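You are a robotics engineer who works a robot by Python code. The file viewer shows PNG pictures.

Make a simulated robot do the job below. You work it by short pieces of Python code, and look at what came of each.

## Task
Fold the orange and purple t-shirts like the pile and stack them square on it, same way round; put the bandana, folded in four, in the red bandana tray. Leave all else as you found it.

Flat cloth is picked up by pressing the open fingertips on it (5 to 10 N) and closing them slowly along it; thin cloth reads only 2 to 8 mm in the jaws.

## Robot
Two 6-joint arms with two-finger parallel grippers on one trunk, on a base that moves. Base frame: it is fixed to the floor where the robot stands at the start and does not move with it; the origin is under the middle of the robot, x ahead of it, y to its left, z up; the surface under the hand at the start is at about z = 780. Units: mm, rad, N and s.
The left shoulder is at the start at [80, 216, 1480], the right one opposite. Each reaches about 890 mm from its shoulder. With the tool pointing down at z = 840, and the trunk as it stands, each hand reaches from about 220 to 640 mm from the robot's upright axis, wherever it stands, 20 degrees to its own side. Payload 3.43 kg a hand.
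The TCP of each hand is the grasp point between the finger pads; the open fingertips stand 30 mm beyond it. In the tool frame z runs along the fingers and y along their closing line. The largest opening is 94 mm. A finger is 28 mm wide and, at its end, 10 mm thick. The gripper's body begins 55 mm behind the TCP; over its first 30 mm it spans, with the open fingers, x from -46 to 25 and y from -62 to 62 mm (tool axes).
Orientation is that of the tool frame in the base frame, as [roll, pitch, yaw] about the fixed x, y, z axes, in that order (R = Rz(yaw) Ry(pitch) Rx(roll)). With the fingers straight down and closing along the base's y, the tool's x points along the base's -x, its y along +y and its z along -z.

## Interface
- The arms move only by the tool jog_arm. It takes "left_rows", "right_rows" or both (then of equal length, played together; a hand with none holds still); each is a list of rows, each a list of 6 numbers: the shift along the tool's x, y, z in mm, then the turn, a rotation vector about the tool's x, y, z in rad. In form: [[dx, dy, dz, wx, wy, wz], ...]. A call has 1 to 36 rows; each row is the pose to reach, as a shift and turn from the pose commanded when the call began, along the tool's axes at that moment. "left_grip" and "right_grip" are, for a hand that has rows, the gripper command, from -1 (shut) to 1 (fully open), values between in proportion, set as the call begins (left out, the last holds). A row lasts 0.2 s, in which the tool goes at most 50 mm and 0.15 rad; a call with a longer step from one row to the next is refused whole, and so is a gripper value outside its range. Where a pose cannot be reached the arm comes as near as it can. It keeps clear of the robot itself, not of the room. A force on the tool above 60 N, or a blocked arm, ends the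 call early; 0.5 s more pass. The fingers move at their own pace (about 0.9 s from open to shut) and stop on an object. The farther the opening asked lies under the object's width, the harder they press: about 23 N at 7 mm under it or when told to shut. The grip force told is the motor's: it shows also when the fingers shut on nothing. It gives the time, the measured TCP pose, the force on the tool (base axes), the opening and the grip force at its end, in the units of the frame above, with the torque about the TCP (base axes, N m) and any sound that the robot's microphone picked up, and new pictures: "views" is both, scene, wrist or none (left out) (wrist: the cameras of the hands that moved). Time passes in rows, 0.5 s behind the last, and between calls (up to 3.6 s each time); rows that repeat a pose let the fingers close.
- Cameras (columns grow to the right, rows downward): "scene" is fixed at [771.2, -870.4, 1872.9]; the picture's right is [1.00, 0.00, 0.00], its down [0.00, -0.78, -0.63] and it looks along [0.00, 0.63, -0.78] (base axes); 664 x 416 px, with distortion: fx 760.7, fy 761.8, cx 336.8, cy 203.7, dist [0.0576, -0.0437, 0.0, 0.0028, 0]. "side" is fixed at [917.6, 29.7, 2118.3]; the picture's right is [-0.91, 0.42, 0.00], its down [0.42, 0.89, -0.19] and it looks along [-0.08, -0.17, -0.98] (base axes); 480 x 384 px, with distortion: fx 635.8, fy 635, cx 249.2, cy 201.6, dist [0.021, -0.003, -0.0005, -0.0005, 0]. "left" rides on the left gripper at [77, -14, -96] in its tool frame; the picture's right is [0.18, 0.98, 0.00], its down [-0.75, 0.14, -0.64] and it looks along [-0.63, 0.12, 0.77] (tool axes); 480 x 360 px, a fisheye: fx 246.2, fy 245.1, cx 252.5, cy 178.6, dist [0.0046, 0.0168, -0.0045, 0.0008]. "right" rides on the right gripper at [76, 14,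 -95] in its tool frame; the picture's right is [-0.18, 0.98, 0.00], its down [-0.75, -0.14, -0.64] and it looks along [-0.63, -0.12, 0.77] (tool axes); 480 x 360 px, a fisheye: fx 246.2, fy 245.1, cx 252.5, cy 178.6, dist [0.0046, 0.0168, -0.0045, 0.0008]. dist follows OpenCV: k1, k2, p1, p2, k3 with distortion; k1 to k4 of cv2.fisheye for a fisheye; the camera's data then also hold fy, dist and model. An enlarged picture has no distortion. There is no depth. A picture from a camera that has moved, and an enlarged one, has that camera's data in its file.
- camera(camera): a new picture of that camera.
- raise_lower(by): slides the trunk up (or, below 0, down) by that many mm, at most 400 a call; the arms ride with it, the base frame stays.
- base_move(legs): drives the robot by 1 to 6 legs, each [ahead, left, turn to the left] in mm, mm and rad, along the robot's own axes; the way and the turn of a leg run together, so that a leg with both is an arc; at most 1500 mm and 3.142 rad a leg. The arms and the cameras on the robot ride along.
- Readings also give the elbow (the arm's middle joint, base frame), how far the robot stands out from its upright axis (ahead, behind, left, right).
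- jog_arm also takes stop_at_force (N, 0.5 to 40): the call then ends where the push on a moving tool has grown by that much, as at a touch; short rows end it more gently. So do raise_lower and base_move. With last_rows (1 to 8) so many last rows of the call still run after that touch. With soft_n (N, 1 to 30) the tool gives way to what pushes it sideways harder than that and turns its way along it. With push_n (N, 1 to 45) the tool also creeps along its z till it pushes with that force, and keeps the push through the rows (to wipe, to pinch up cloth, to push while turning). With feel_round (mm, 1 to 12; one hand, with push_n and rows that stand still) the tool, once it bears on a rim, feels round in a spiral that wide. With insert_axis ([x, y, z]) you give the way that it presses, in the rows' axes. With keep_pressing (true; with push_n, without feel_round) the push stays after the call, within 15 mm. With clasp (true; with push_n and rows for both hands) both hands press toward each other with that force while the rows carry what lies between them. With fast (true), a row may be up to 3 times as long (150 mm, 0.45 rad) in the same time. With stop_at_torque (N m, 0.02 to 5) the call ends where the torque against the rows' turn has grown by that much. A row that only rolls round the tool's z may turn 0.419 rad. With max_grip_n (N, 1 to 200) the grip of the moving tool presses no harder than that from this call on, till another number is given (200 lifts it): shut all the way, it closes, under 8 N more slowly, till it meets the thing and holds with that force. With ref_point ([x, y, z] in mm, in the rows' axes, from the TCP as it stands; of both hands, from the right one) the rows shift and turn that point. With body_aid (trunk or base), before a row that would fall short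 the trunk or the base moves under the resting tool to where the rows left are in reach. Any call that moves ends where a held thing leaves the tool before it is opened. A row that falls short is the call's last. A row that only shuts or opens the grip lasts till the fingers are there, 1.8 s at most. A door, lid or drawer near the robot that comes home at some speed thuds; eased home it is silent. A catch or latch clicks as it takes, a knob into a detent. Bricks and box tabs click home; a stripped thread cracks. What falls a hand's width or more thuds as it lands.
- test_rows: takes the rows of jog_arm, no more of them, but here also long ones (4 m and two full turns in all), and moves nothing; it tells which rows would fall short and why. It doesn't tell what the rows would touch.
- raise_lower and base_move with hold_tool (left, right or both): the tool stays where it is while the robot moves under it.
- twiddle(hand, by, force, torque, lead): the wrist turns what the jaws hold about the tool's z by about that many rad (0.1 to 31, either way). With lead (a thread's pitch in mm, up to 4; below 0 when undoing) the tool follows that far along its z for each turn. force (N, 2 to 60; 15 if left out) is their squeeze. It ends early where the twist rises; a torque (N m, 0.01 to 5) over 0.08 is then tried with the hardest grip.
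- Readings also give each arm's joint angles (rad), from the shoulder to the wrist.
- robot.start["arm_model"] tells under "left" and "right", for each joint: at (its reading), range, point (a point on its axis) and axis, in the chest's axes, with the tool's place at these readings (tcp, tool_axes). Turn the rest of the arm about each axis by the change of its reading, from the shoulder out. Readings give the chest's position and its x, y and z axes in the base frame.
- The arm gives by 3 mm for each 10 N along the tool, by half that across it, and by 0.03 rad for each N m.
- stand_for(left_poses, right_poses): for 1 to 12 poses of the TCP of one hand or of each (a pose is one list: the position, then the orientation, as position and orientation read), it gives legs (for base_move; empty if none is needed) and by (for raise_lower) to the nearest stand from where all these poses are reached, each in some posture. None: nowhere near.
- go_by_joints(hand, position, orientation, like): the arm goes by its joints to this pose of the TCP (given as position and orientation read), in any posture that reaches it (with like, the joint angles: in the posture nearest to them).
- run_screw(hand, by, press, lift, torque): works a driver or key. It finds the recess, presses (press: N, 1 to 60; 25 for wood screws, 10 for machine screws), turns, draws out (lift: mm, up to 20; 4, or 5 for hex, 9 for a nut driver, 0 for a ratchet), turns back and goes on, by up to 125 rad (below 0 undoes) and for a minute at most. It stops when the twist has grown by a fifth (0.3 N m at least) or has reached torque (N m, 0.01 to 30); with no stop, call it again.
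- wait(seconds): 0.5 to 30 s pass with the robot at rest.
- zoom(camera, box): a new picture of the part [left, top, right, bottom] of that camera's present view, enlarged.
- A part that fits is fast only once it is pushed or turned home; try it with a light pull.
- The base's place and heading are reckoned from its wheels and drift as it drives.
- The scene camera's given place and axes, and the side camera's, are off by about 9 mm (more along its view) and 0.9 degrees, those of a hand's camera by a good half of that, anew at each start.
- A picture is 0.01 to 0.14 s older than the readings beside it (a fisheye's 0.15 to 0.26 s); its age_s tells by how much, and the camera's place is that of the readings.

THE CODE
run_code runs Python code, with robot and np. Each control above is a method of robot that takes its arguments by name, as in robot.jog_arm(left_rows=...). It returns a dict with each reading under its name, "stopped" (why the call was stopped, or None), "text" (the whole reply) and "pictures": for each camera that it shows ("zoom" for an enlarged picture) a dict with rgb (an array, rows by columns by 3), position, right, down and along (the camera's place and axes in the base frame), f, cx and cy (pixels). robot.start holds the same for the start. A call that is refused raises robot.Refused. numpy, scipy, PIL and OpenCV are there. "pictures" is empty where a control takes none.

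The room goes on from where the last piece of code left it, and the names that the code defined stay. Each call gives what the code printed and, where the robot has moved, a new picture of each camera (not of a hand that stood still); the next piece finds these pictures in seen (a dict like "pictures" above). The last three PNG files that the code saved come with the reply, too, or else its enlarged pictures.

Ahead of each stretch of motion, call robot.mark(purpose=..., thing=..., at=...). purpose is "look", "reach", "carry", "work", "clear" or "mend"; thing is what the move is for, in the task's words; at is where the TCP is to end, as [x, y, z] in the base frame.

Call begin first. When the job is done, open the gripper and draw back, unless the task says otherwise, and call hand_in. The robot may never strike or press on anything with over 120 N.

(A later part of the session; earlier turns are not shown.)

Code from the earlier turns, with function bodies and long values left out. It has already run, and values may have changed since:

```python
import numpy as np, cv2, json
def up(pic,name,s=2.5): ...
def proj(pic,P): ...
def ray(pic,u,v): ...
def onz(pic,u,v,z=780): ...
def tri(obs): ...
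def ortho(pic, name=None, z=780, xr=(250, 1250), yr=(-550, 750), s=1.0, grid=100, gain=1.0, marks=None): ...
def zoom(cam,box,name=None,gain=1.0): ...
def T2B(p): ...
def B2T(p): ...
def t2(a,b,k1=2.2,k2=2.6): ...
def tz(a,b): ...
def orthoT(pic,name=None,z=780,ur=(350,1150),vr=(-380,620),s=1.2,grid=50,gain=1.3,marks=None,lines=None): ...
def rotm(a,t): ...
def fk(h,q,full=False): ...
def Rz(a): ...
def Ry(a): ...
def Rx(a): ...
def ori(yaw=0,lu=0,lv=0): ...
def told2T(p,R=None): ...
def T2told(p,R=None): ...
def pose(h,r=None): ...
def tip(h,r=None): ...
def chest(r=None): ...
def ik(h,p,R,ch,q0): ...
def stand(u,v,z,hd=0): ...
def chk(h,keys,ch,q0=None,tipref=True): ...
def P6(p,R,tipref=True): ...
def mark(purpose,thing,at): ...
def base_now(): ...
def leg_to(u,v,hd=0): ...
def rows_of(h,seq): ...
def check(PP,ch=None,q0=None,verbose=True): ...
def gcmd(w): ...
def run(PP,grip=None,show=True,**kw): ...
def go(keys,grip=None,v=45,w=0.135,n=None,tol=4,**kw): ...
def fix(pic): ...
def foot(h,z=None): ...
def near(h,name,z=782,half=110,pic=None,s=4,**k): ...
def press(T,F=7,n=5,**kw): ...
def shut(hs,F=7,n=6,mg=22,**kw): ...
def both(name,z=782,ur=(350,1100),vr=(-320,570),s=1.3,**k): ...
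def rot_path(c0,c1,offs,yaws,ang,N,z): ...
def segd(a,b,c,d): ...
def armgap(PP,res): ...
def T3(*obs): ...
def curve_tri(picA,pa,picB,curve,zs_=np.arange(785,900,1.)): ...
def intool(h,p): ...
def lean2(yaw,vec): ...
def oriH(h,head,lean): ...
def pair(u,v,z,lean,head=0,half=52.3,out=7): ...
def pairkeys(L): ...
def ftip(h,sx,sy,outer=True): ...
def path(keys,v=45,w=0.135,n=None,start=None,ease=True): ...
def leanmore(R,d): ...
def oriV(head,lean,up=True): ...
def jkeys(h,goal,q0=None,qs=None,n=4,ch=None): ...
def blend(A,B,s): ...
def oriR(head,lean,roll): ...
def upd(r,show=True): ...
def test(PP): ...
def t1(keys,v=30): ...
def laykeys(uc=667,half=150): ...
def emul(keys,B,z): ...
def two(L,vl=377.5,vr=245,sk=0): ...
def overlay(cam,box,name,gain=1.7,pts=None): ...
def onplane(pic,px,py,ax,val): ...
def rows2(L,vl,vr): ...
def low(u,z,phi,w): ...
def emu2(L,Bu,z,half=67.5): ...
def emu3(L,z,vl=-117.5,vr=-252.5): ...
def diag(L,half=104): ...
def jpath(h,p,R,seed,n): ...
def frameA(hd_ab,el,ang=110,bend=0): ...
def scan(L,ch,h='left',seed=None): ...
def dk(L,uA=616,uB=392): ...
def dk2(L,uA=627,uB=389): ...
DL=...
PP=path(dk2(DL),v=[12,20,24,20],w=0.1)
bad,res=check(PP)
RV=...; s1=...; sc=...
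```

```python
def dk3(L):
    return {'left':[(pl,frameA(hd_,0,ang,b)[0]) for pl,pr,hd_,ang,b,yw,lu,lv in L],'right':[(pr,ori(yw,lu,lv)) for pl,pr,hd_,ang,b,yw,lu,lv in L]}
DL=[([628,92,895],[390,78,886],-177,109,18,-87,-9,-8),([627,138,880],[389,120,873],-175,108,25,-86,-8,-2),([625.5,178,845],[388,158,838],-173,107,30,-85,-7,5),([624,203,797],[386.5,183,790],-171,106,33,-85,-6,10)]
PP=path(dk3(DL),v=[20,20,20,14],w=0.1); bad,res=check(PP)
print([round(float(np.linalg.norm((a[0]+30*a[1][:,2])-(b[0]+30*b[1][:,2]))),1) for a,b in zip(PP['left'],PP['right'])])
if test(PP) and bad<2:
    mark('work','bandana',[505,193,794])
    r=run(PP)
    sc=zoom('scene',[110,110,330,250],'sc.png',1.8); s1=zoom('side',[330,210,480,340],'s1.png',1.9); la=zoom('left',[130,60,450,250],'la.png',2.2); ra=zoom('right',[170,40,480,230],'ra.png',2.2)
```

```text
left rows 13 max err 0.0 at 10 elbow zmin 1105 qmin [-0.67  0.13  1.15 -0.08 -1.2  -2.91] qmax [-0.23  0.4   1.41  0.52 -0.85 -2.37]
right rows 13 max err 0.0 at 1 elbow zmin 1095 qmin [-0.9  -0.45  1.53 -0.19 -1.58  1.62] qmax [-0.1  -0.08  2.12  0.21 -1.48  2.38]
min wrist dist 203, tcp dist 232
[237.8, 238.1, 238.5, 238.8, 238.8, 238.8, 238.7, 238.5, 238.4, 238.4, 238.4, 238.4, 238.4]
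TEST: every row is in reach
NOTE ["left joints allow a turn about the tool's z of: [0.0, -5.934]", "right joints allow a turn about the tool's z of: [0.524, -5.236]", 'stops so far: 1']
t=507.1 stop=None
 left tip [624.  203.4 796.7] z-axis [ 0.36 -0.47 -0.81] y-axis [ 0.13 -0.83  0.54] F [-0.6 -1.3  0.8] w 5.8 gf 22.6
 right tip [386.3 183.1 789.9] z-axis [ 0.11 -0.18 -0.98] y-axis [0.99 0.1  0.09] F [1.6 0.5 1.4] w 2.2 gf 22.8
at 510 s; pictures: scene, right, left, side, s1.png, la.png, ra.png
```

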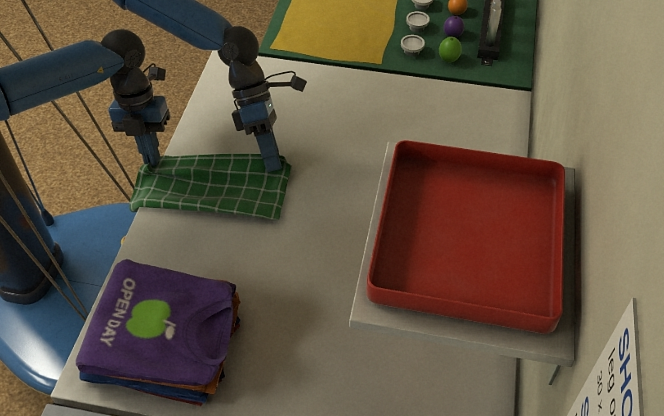

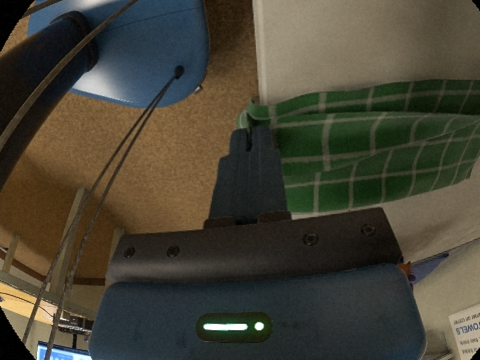

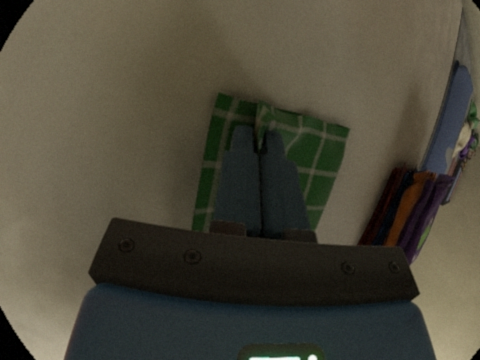

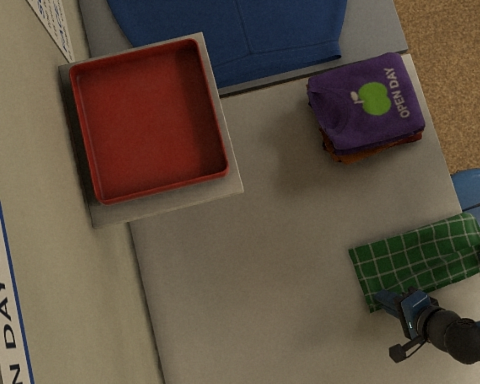

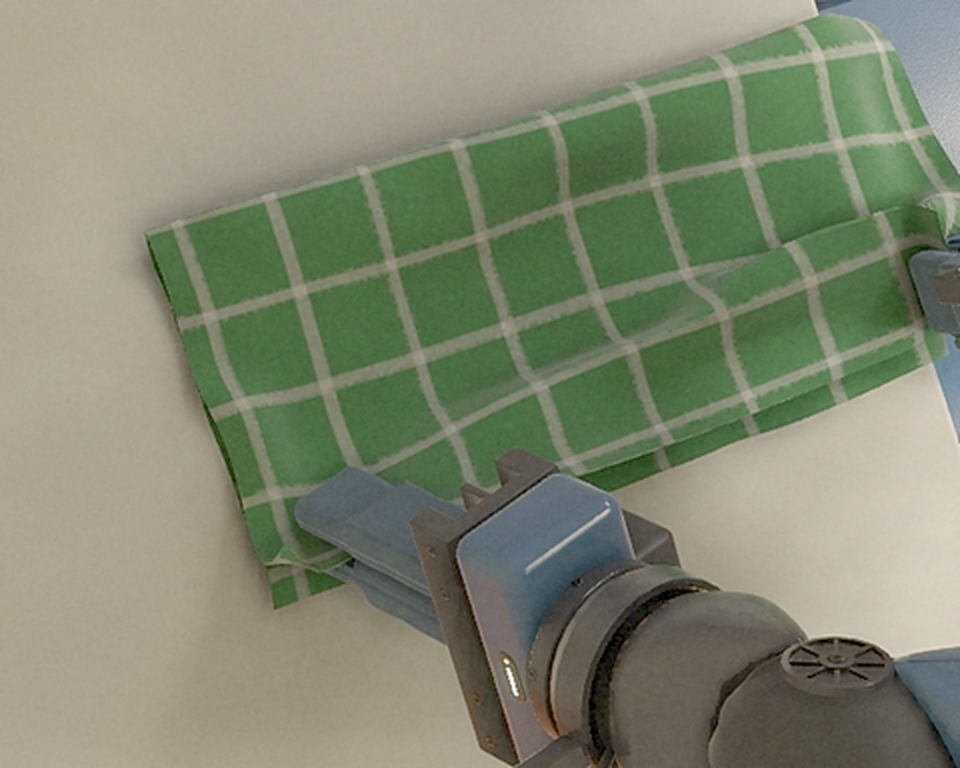

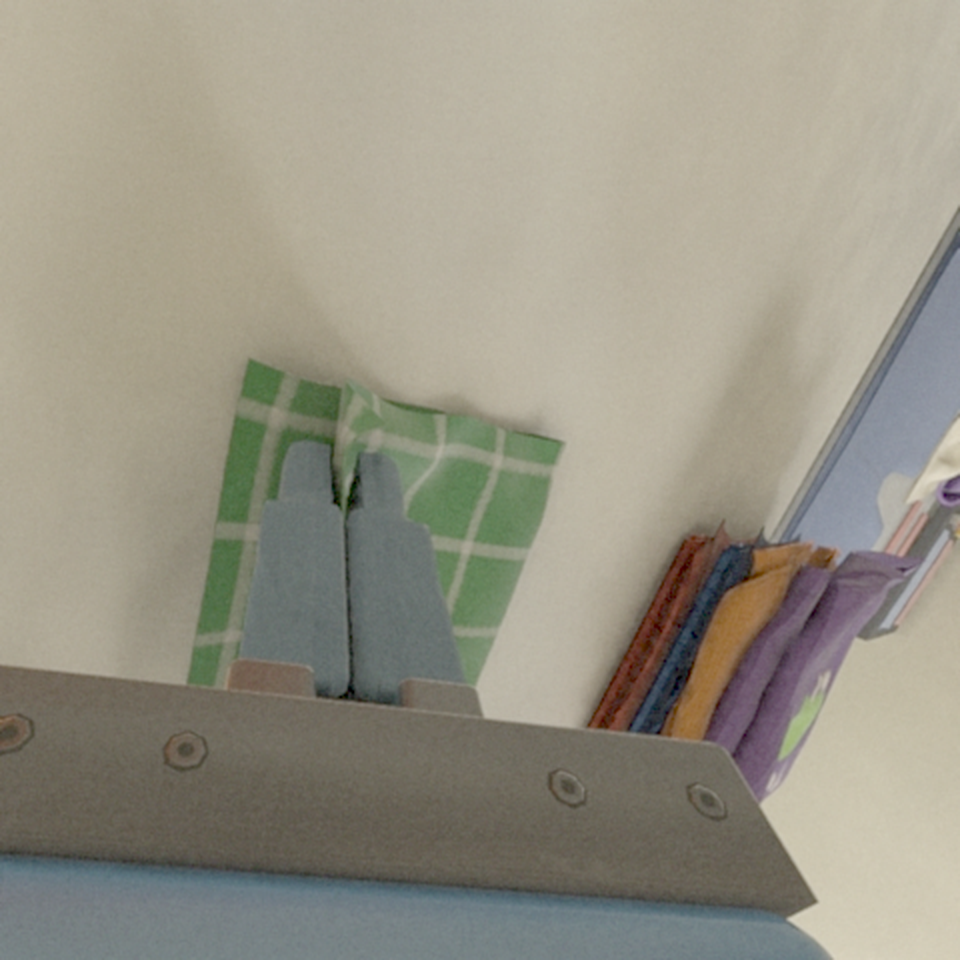

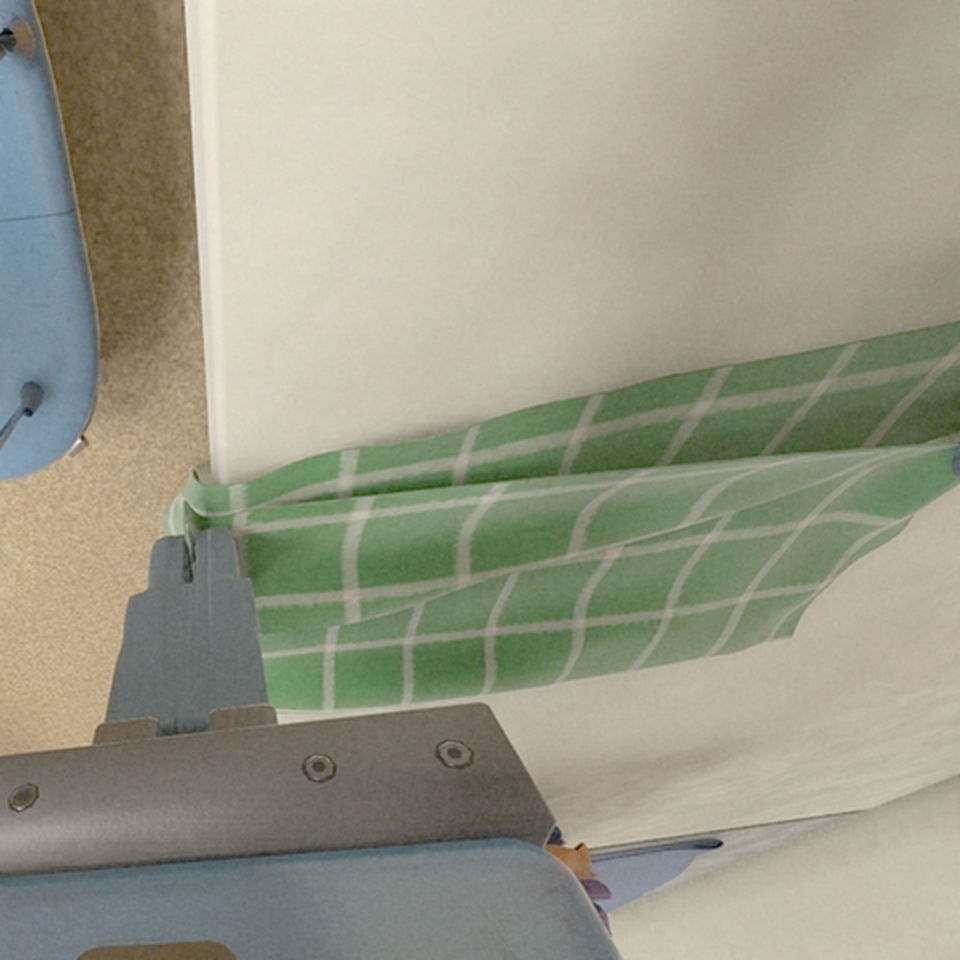

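```python
orthoT(s1,'o1.png',z=786,ur=(340,680),vr=(40,270),s=2.9,grid=20,gain=1.9)
sc=zoom('scene',[120,135,230,225],'sc.png',2.0)
```

```text
at 515 s; pictures: o1.png, sc.png
```

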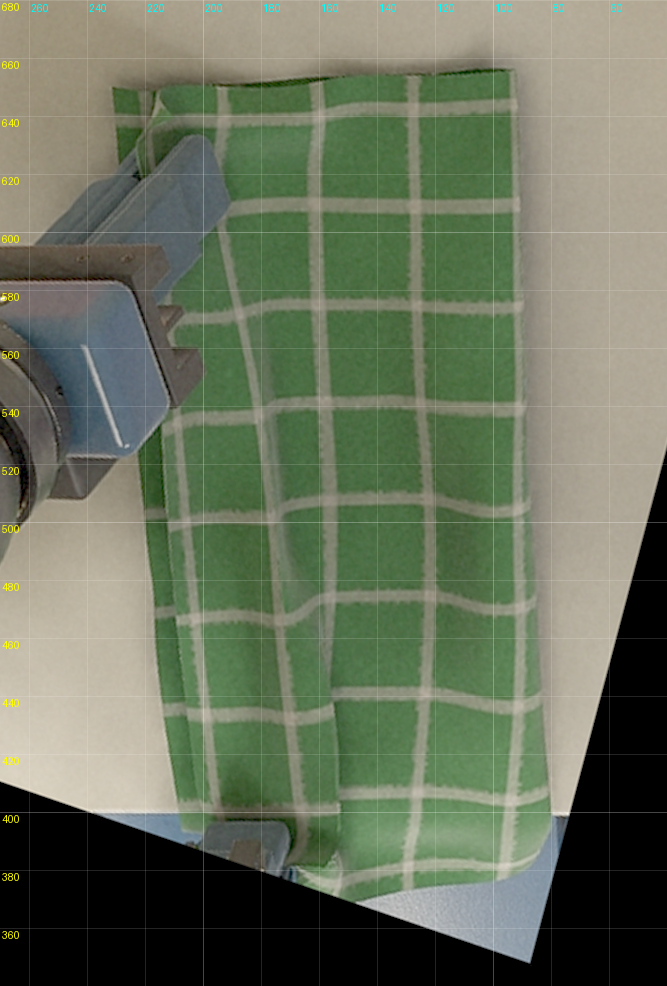

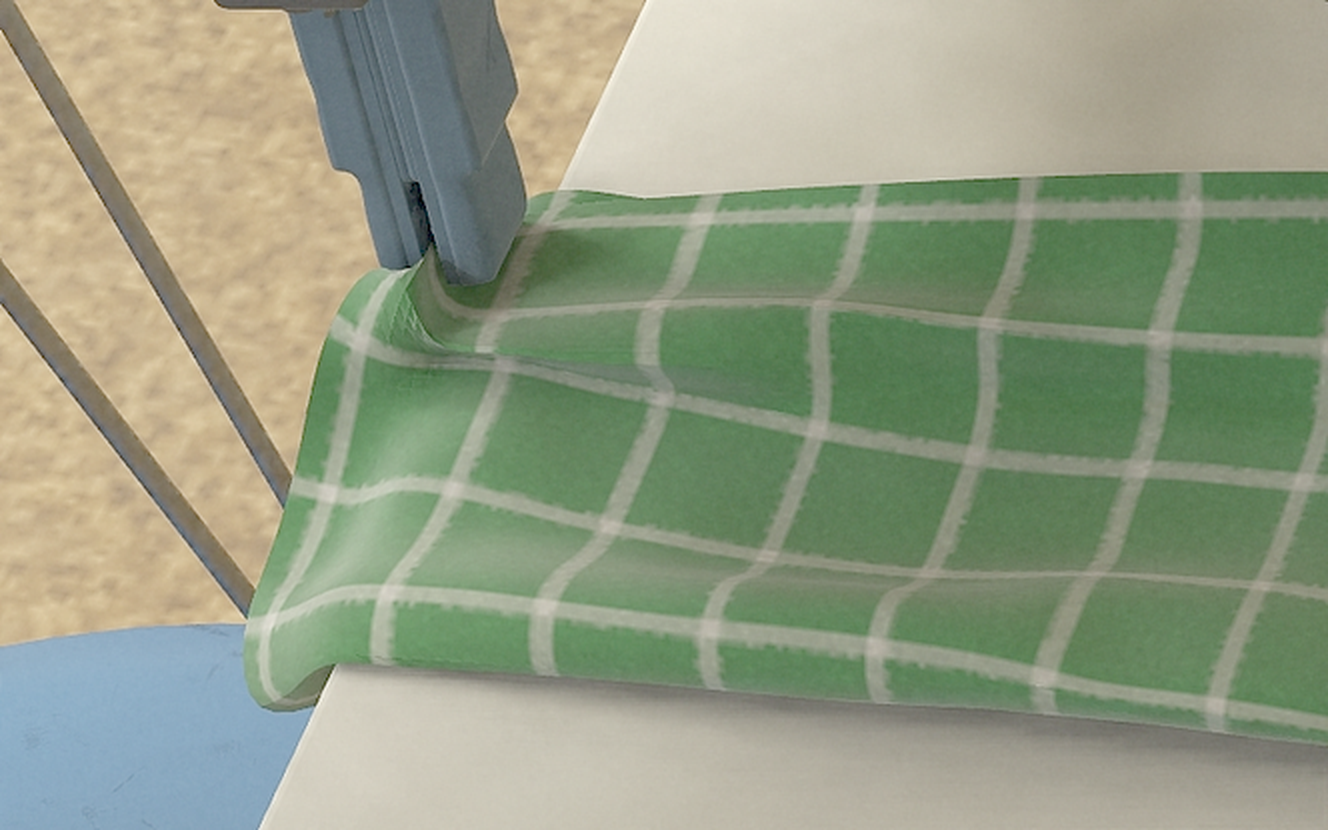

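```python
DL=[([625,178,842],[388,158,836],-173,107,28,-85,-7,6),([626.5,112,878],[389.5,82,868],-176,109,20,-84,-8,-2)]
PP=path(dk3(DL),v=[18,20],w=0.1); bad,res=check(PP)
if test(PP) and bad<2:
    mark('mend','bandana',[508,97,873])
    r=run(PP)
    sc=zoom('scene',[100,120,320,250],'sc.png',1.9); s1=zoom('side',[330,190,480,320],'s1.png',1.9)
```

```text
left rows 9 max err 0.0 at 1 elbow zmin 1105 qmin [-0.52  0.13  1.2   0.09 -1.13 -2.87] qmax [-0.25  0.24  1.38  0.47 -0.88 -2.49]
right rows 9 max err 0.0 at 7 elbow zmin 1095 qmin [-0.89 -0.38  1.58 -0.19 -1.59  1.92] qmax [-0.47 -0.1   2.04 -0.03 -1.52  2.37]
min wrist dist 203, tcp dist 232
TEST: every row is in reach
NOTE ["left joints allow a turn about the tool's z of: [0.524, -5.411]", "right joints allow a turn about the tool's z of: [1.047, -4.887]", 'stops so far: 1']
t=521.5 stop=None
 left tip [625.8 112.3 878.7] z-axis [ 0.34 -0.31 -0.89] y-axis [ 0.07 -0.93  0.35] F [-0.6 -2.9 -0.8] w 5.8 gf 23.3
 right tip [389.2  81.3 868. ] z-axis [ 0.15  0.03 -0.99] y-axis [0.98 0.1  0.15] F [3.8 0.5 2. ] w 2.2 gf 23.3
at 523 s; pictures: scene, right, left, side, sc.png, s1.png
```

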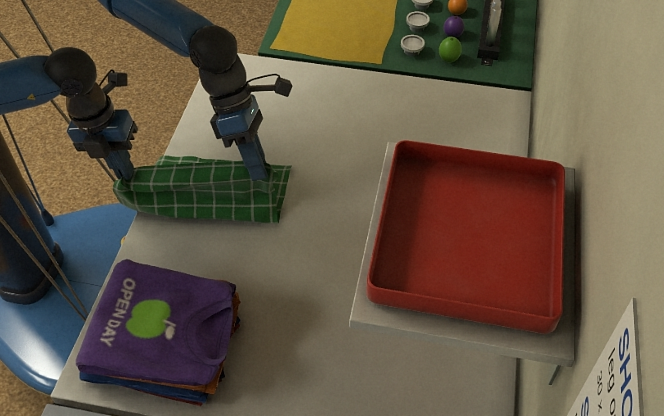

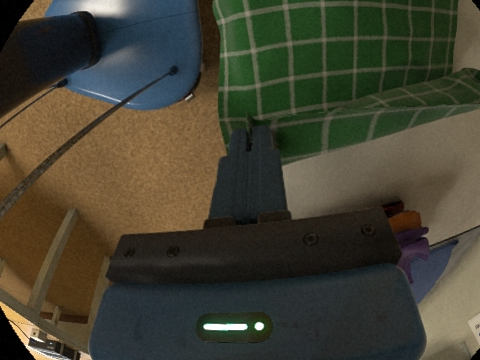

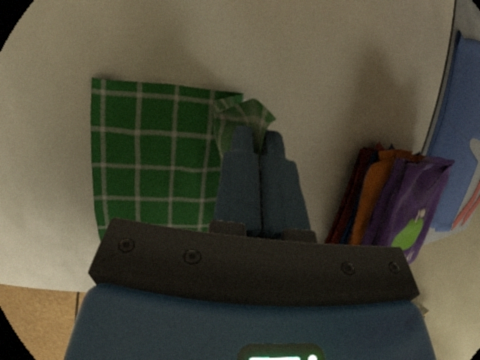

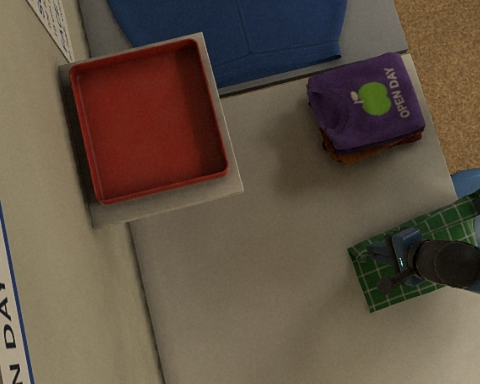

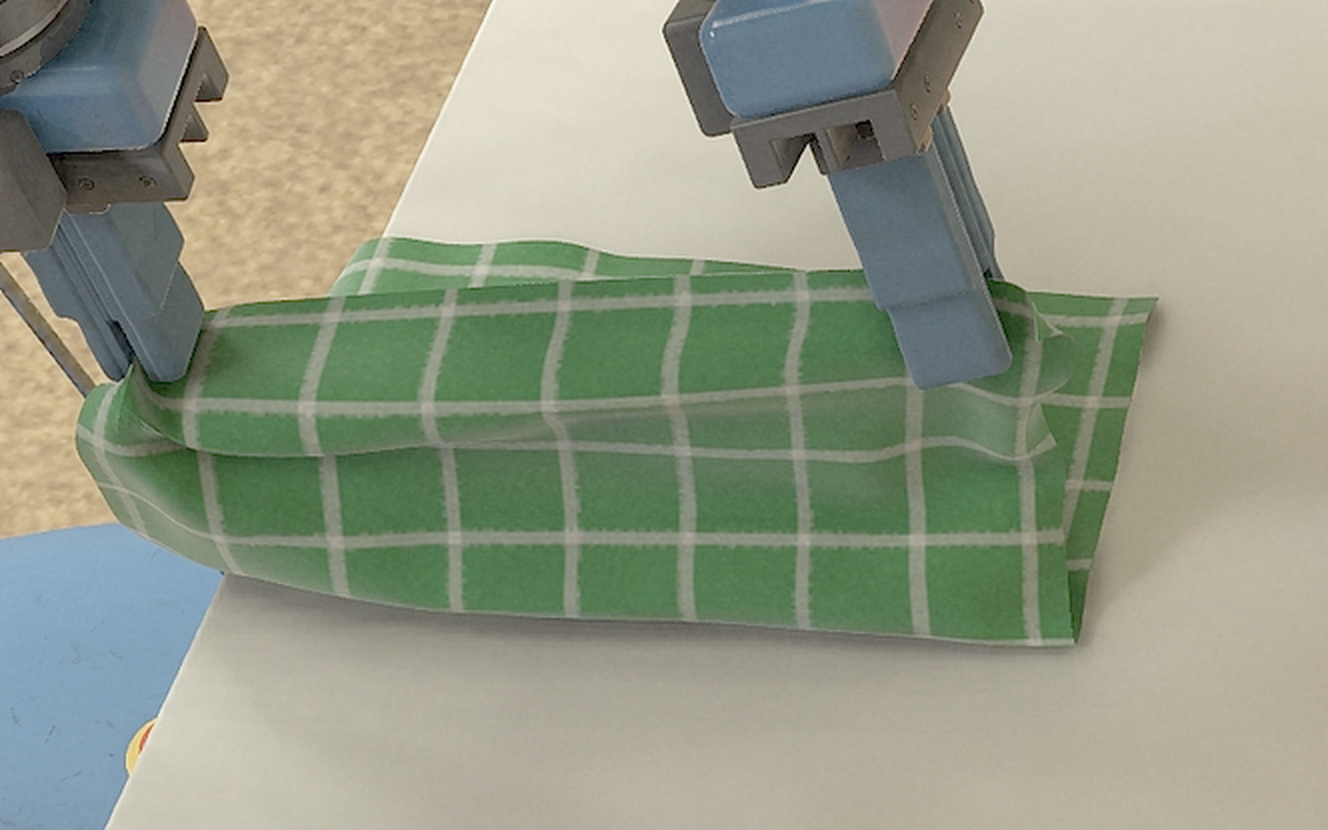

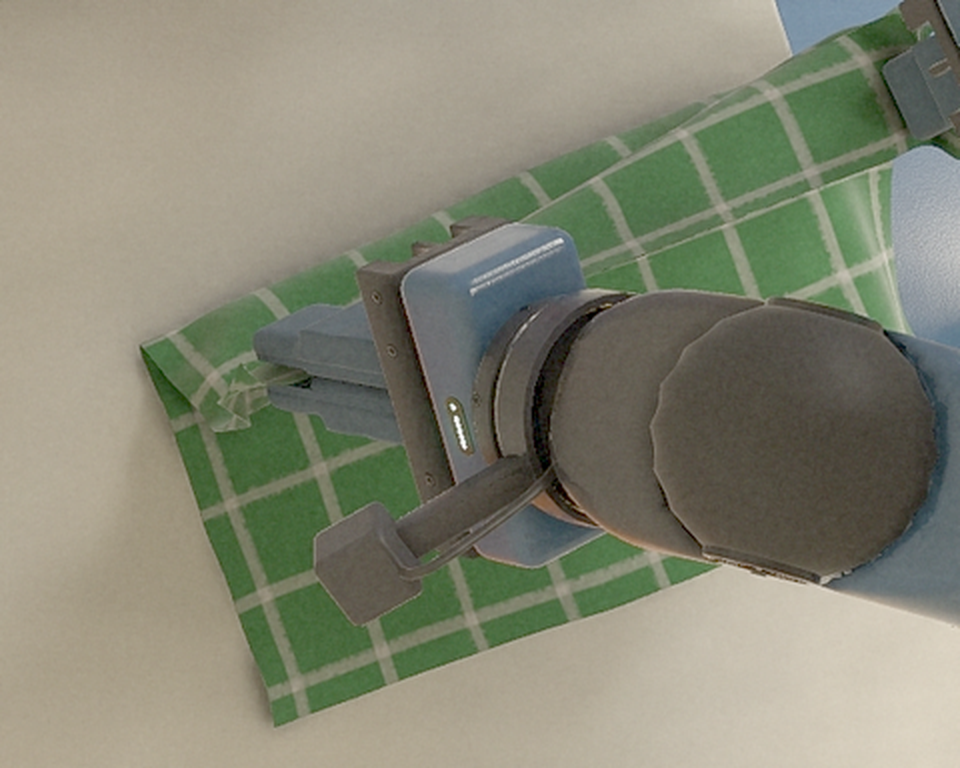

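```python
for p in [(1077,643),(800,628),(570,617),(457,612),(340,597),(235,574)]: print('crease scene',B2T(onz(sc,p[0]/2,p[1]/2,784)).round())
for p in [(140,346),(440,212),(612,138),(700,103)]: print('crease side',B2T(onz(s1,p[0]/2,p[1]/2,786)).round())
print('D',B2T(onz(s1,275/2,726/2,782)).round(),'lower edge',[B2T(onz(sc,x/2,y/2,782)).round().tolist() for x,y in [(1159,298),(490,242),(385,238)]])
ra=zoom('right',[170,20,400,220],'ra.png',2.2)
```

```text
crease scene [661.  88. 784.]
crease scene [578.  79. 784.]
crease scene [509.  70. 784.]
crease scene [475.  66. 784.]
crease scene [439.  65. 784.]
crease scene [405.  68. 784.]
crease side [657.  91. 786.]
crease side [539.  72. 786.]
crease side [471.  62. 786.]
crease side [437.  58. 786.]
D [649. 231. 782.] lower edge [[655.0, 229.0, 782.0], [438.0, 214.0, 782.0], [405.0, 210.0, 782.0]]
at 528 s; pictures: ra.png
```

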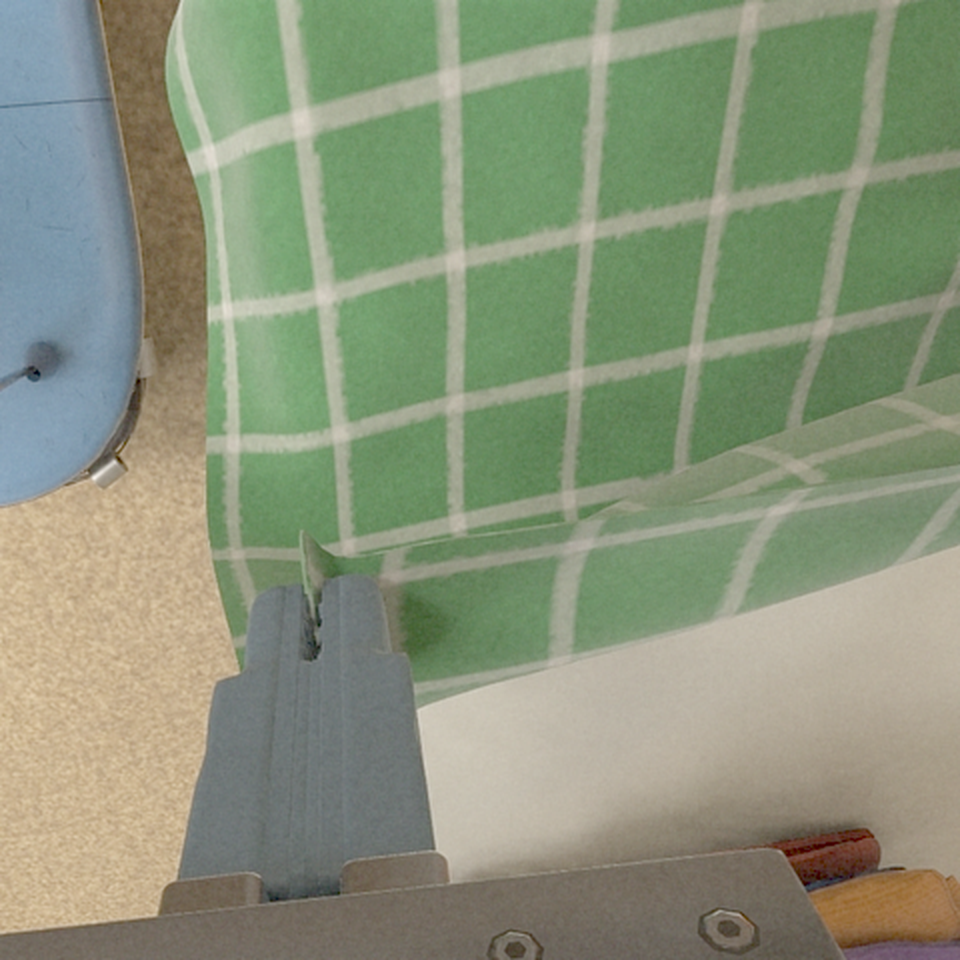

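```python
DL=[([626,146,856],[389,120,838],-175,108,24,-85,-7,-7),([625,180,826],[387.5,155,812],-173,107,29,-85,-6,-5),([624.5,206,796],[387,187,790],-171,106,33,-85,-6,3)]
PP=path(dk3(DL),v=[16,16,12],w=0.1); bad,res=check(PP)
if test(PP) and bad<2:
    mark('work','bandana',[505,196,793])
    r=run(PP)
    s1=zoom('side',[330,210,480,340]); orthoT(s1,'o1.png',z=786,ur=(340,680),vr=(40,270),s=2.9,grid=20,gain=1.9)
    sc=zoom('scene',[120,135,300,235],'sc.png',2.0)
```

```text
left rows 11 max err 0.0 at 9 elbow zmin 1106 qmin [-0.5   0.15  1.15  0.11 -1.12 -2.92] qmax [-0.22  0.23  1.36  0.52 -0.86 -2.51]
right rows 11 max err 0.0 at 9 elbow zmin 1095 qmin [-0.84 -0.38  1.59 -0.11 -1.49  1.93] qmax [-0.47 -0.13  2.02  0.05 -1.38  2.33]
min wrist dist 218, tcp dist 232
TEST: every row is in reach
NOTE ["left joints allow a turn about the tool's z of: [0.0, -5.934]", "right joints allow a turn about the tool's z of: [0.698, -5.236]", 'stops so far: 1']
t=534.5 stop=None
 left tip [625.3 205.8 796.3] z-axis [ 0.36 -0.47 -0.81] y-axis [ 0.13 -0.83  0.54] F [-1.1 -1.3 -0.6] w 5.8 gf 23.4
 right tip [386.9 188.1 790.4] z-axis [ 0.1  -0.05 -0.99] y-axis [0.99 0.09 0.1 ] F [ 4.1 -0.4  0.4] w 2.2 gf 23.2
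at 536 s; pictures: scene, right, left, side, o1.png, sc.png
```

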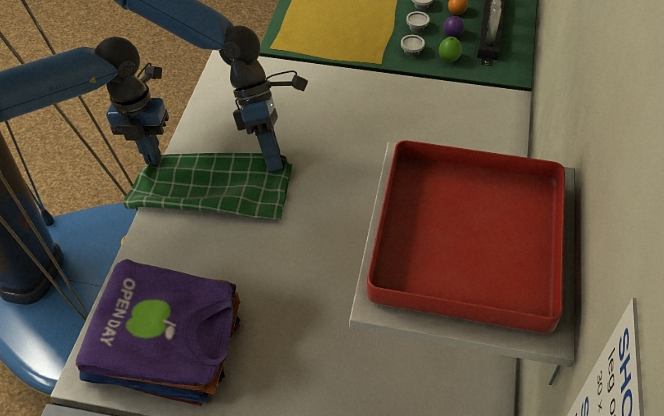

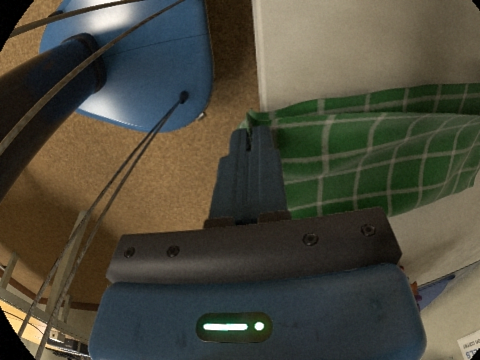

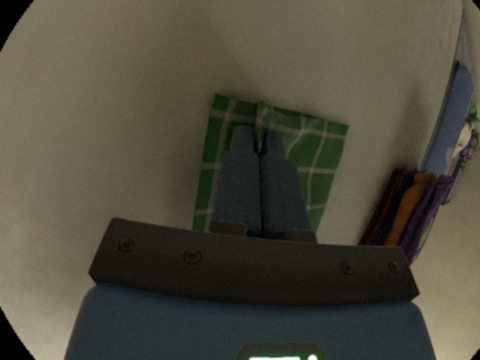

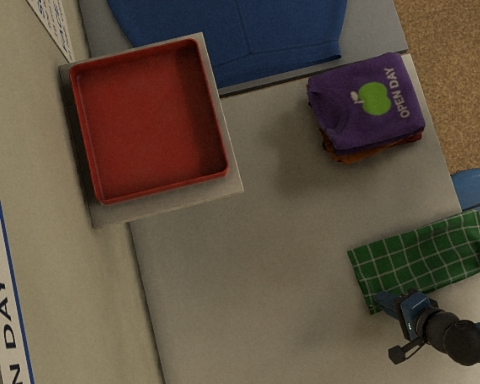

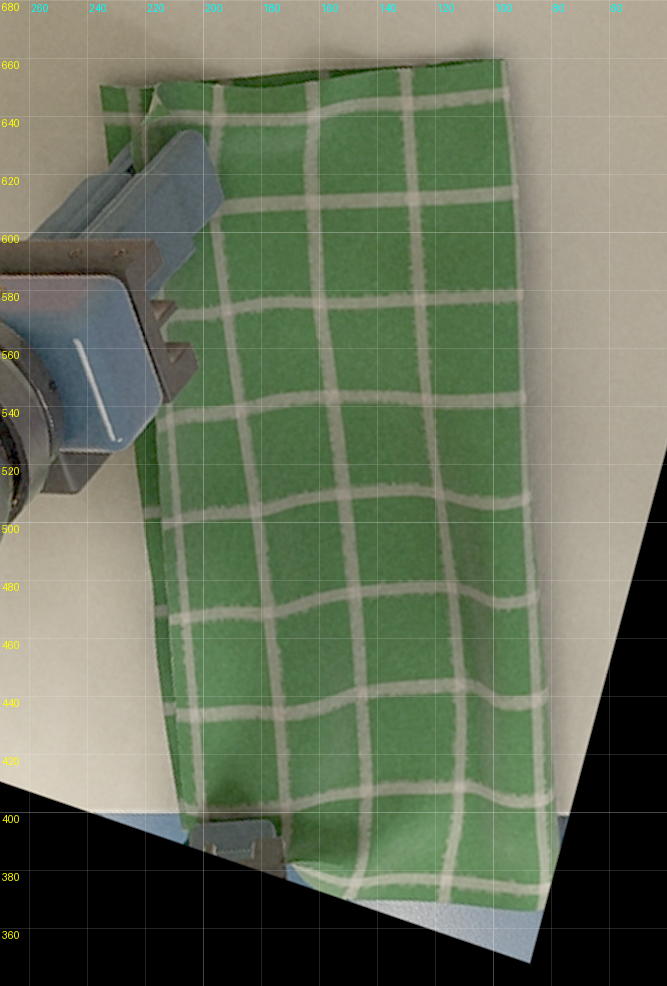

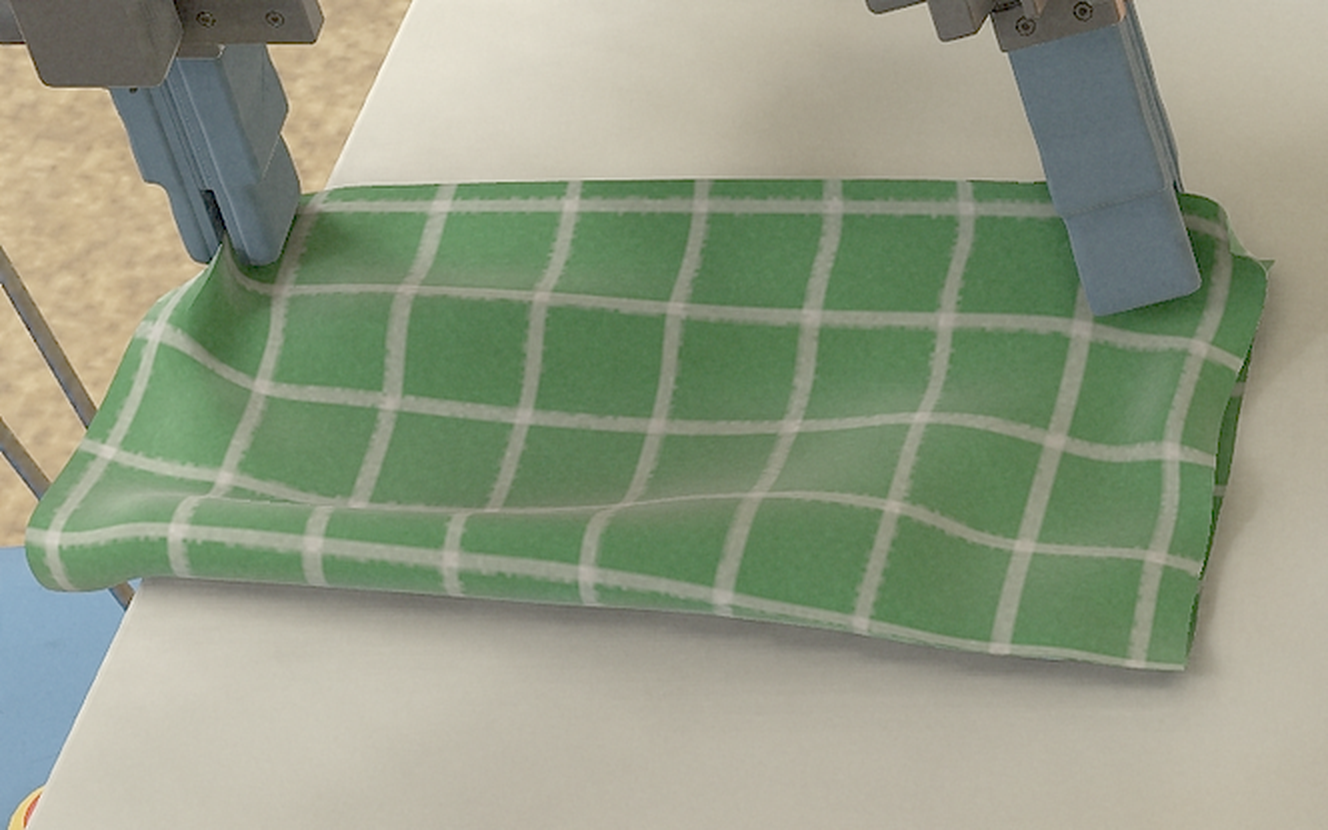

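```python
Rl=pose('left')[1]; Rr=pose('right')[1]; tl=tip('left'); tr=tip('right')
K={'left':[(tl+[0,3,3],Rl),(tl+[-4,36,7],frameA(-166,0,106,33)[0]),(tl+[-40,75,75],ori(-145,-22,22)),([520,300,960],ori(-120,-30,10))],
   'right':[(tr+[0,0,1],Rr),(tr+[0,2,22],Rr),(tr+[8,-15,90],ori(-62,-8,-3)),([420,130,950],ori(-35,-14,-6))]}
PP=path(K,v=[1.2,12,30,36],w=0.13); bad,res=check(PP)
if test(PP) and bad<2:
    mark('clear','bandana',[470,215,955])
    r=run(PP,grip={'left':18,'right':20})
    s1=zoom('side',[330,200,480,340],'s1.png',1.9)
    sc=zoom('scene',[110,135,300,235],'sc.png',2.0); ra=zoom('right',[80,0,420,240],'ra.png',2.2)
```

```text
left rows 15 max err 0.0 at 11 elbow zmin 1095 qmin [-0.27 -0.29  1.15  0.02 -1.32 -2.91] qmax [-0.11  0.15  2.16  0.51 -0.86 -1.81]
right rows 15 max err 0.0 at 10 elbow zmin 1095 qmin [-0.85 -0.3   1.59 -0.11 -1.66  1.16] qmax [-0.58 -0.13  2.22 -0.04 -1.43  2.32]
min wrist dist 218, tcp dist 201
TEST: every row is in reach
NOTE ["left joints allow a turn about the tool's z of: [1.047, -4.712]", "right joints allow a turn about the tool's z of: [1.745, -4.014]", 'stops so far: 1']
t=542.6 stop=None
 left tip [519.3 301.3 959.4] z-axis [ 0.5  -0.17 -0.85] y-axis [ 0.72 -0.45  0.52] F [-1.1 -0.5  0. ] w 17.6 gf 0.0
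 right tip [419.7 129.7 949.4] z-axis [ 0.24  0.1  -0.97] y-axis [0.55 0.81 0.22] F [0.5 0.4 0.9] w 20.2 gf 0.0
at 543 s; pictures: scene, right, left, side, s1.png, sc.png, ra.png
```

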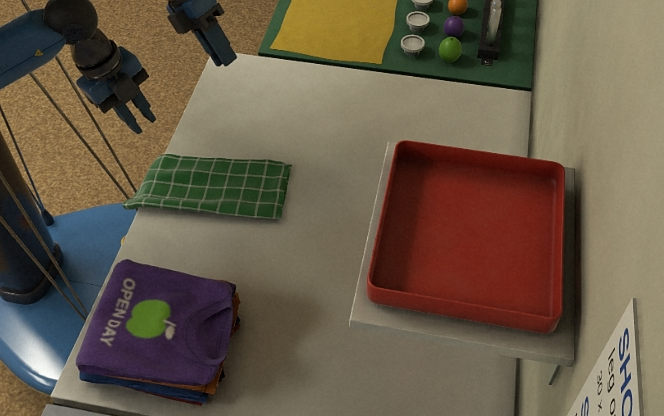

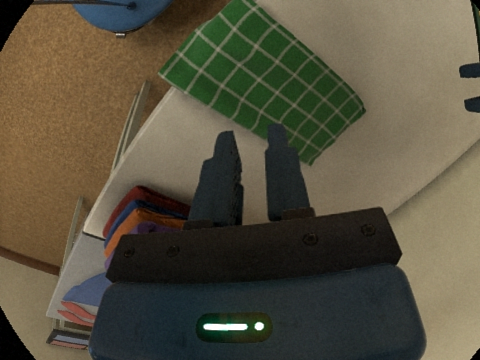

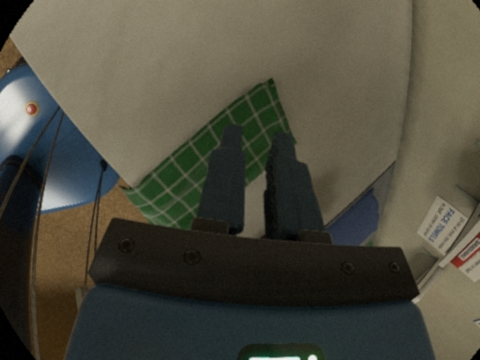

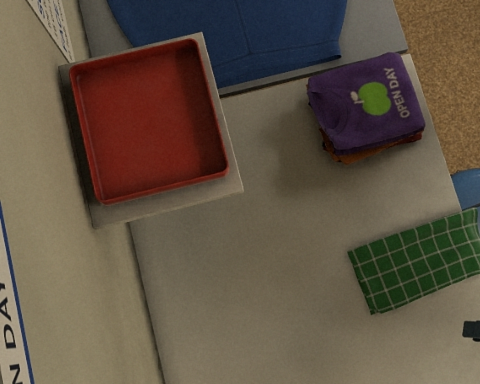

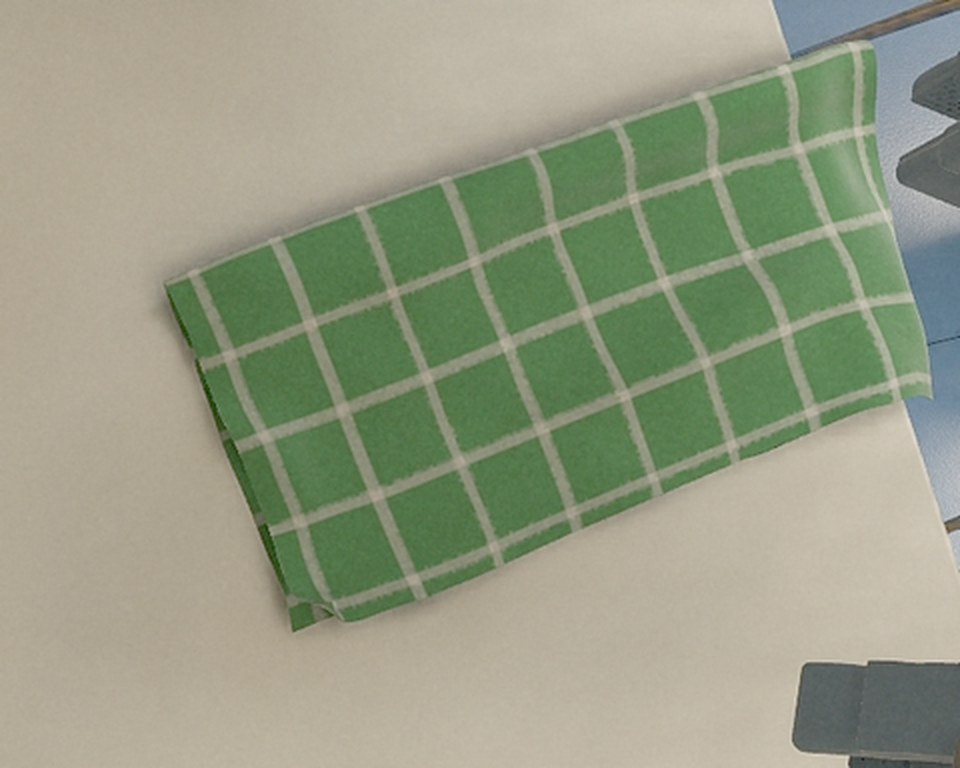

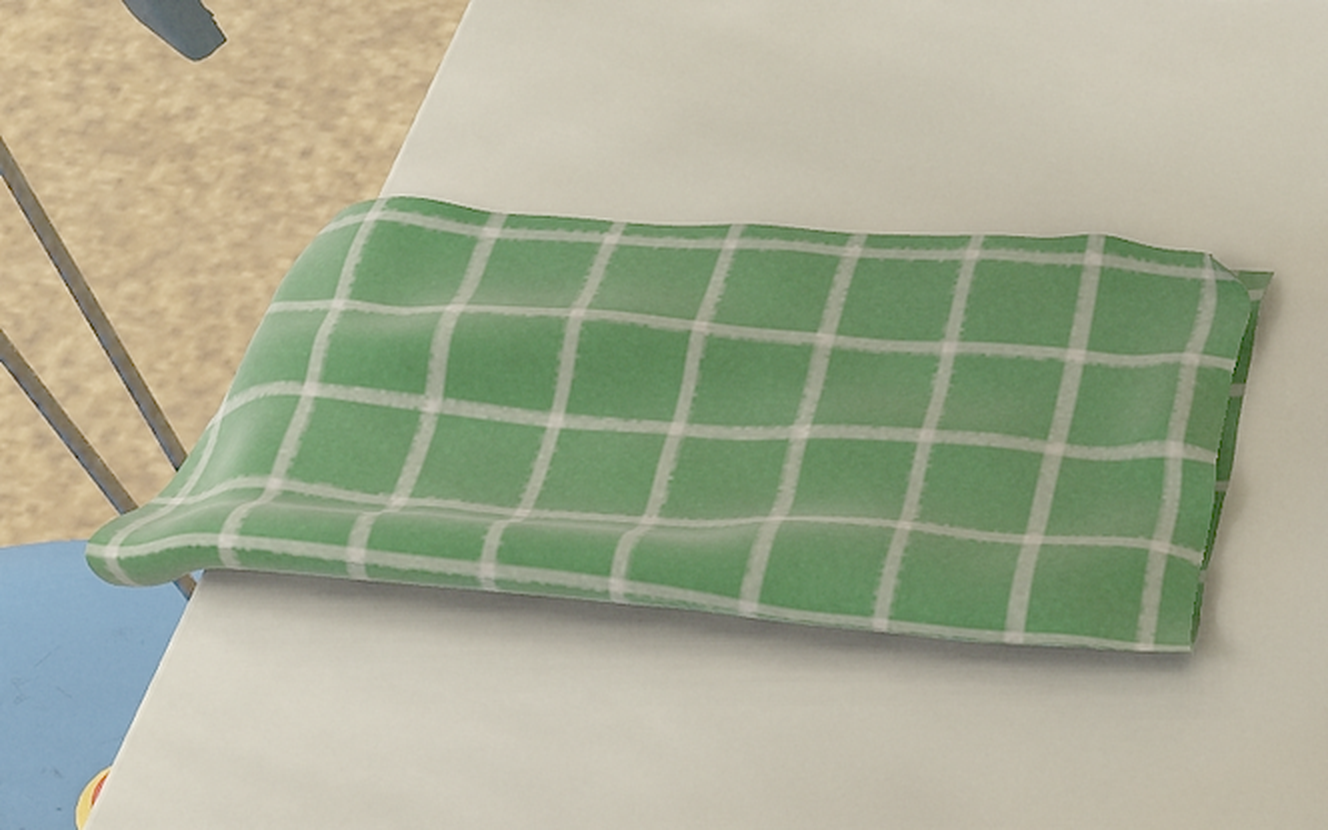

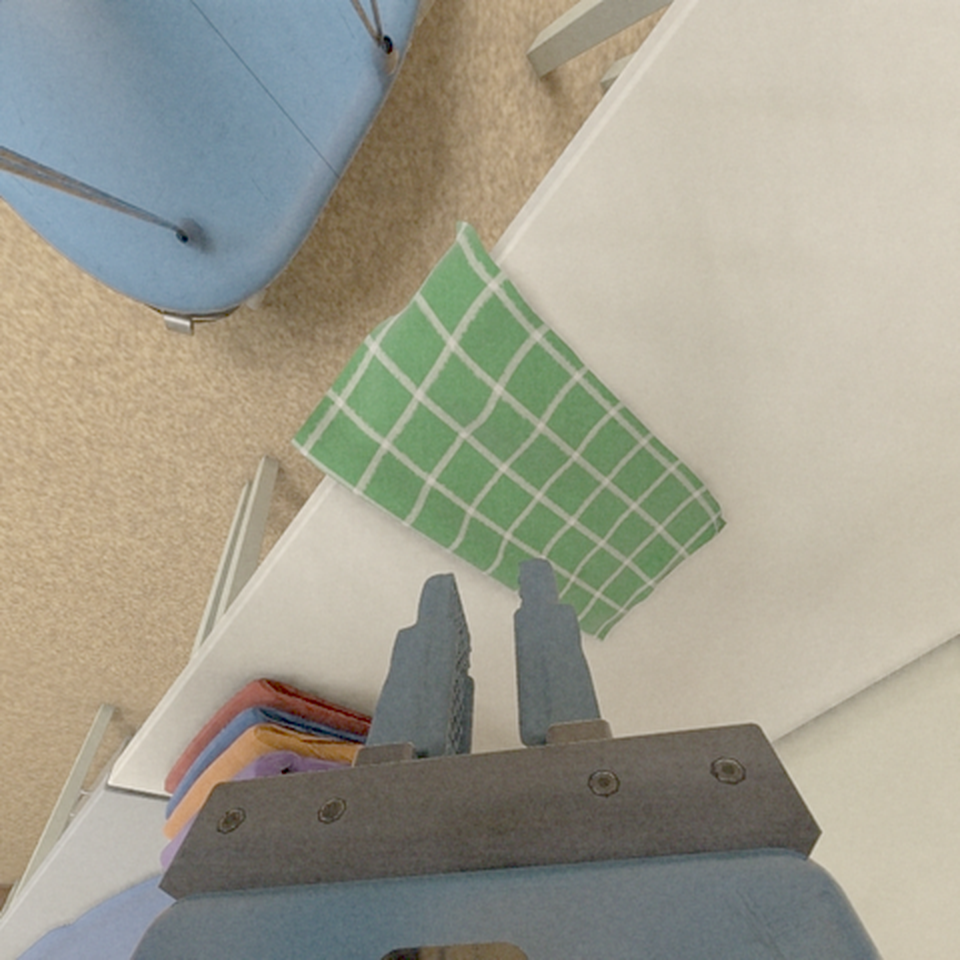

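```python
print(tip('left'),tip('right'),base_now())
```

```text
[519.33294854 301.30176522 959.41711999] [419.66718212 129.66005023 949.43299967] [ 81.65817165 195.84147059  -0.98726856]
at 543 s; pictures: none, as the robot has not moved
```

```python
from PIL import Image
ims=[]
for c in ['scene','side','left','right']:
    r_=robot.camera(camera=c)
    p=r_['pictures'][c]
    im=Image.fromarray(p['rgb'].astype(np.uint8))
    ims.append(im)
W=Image.new('RGB',(1328,832)); W.paste(ims[0].resize((1328,832),Image.LANCZOS),(0,0)); W.save('sc_full.png')
ims[1].resize((960,768),Image.LANCZOS).save('sd_full.png')
W=Image.new('RGB',(1920,720)); W.paste(ims[2].resize((960,720),Image.LANCZOS),(0,0)); W.paste(ims[3].resize((960,720),Image.LANCZOS),(960,0)); W.save('hands.png')
```

```text
at 543 s; pictures: sc_full.png, sd_full.png, hands.png
```

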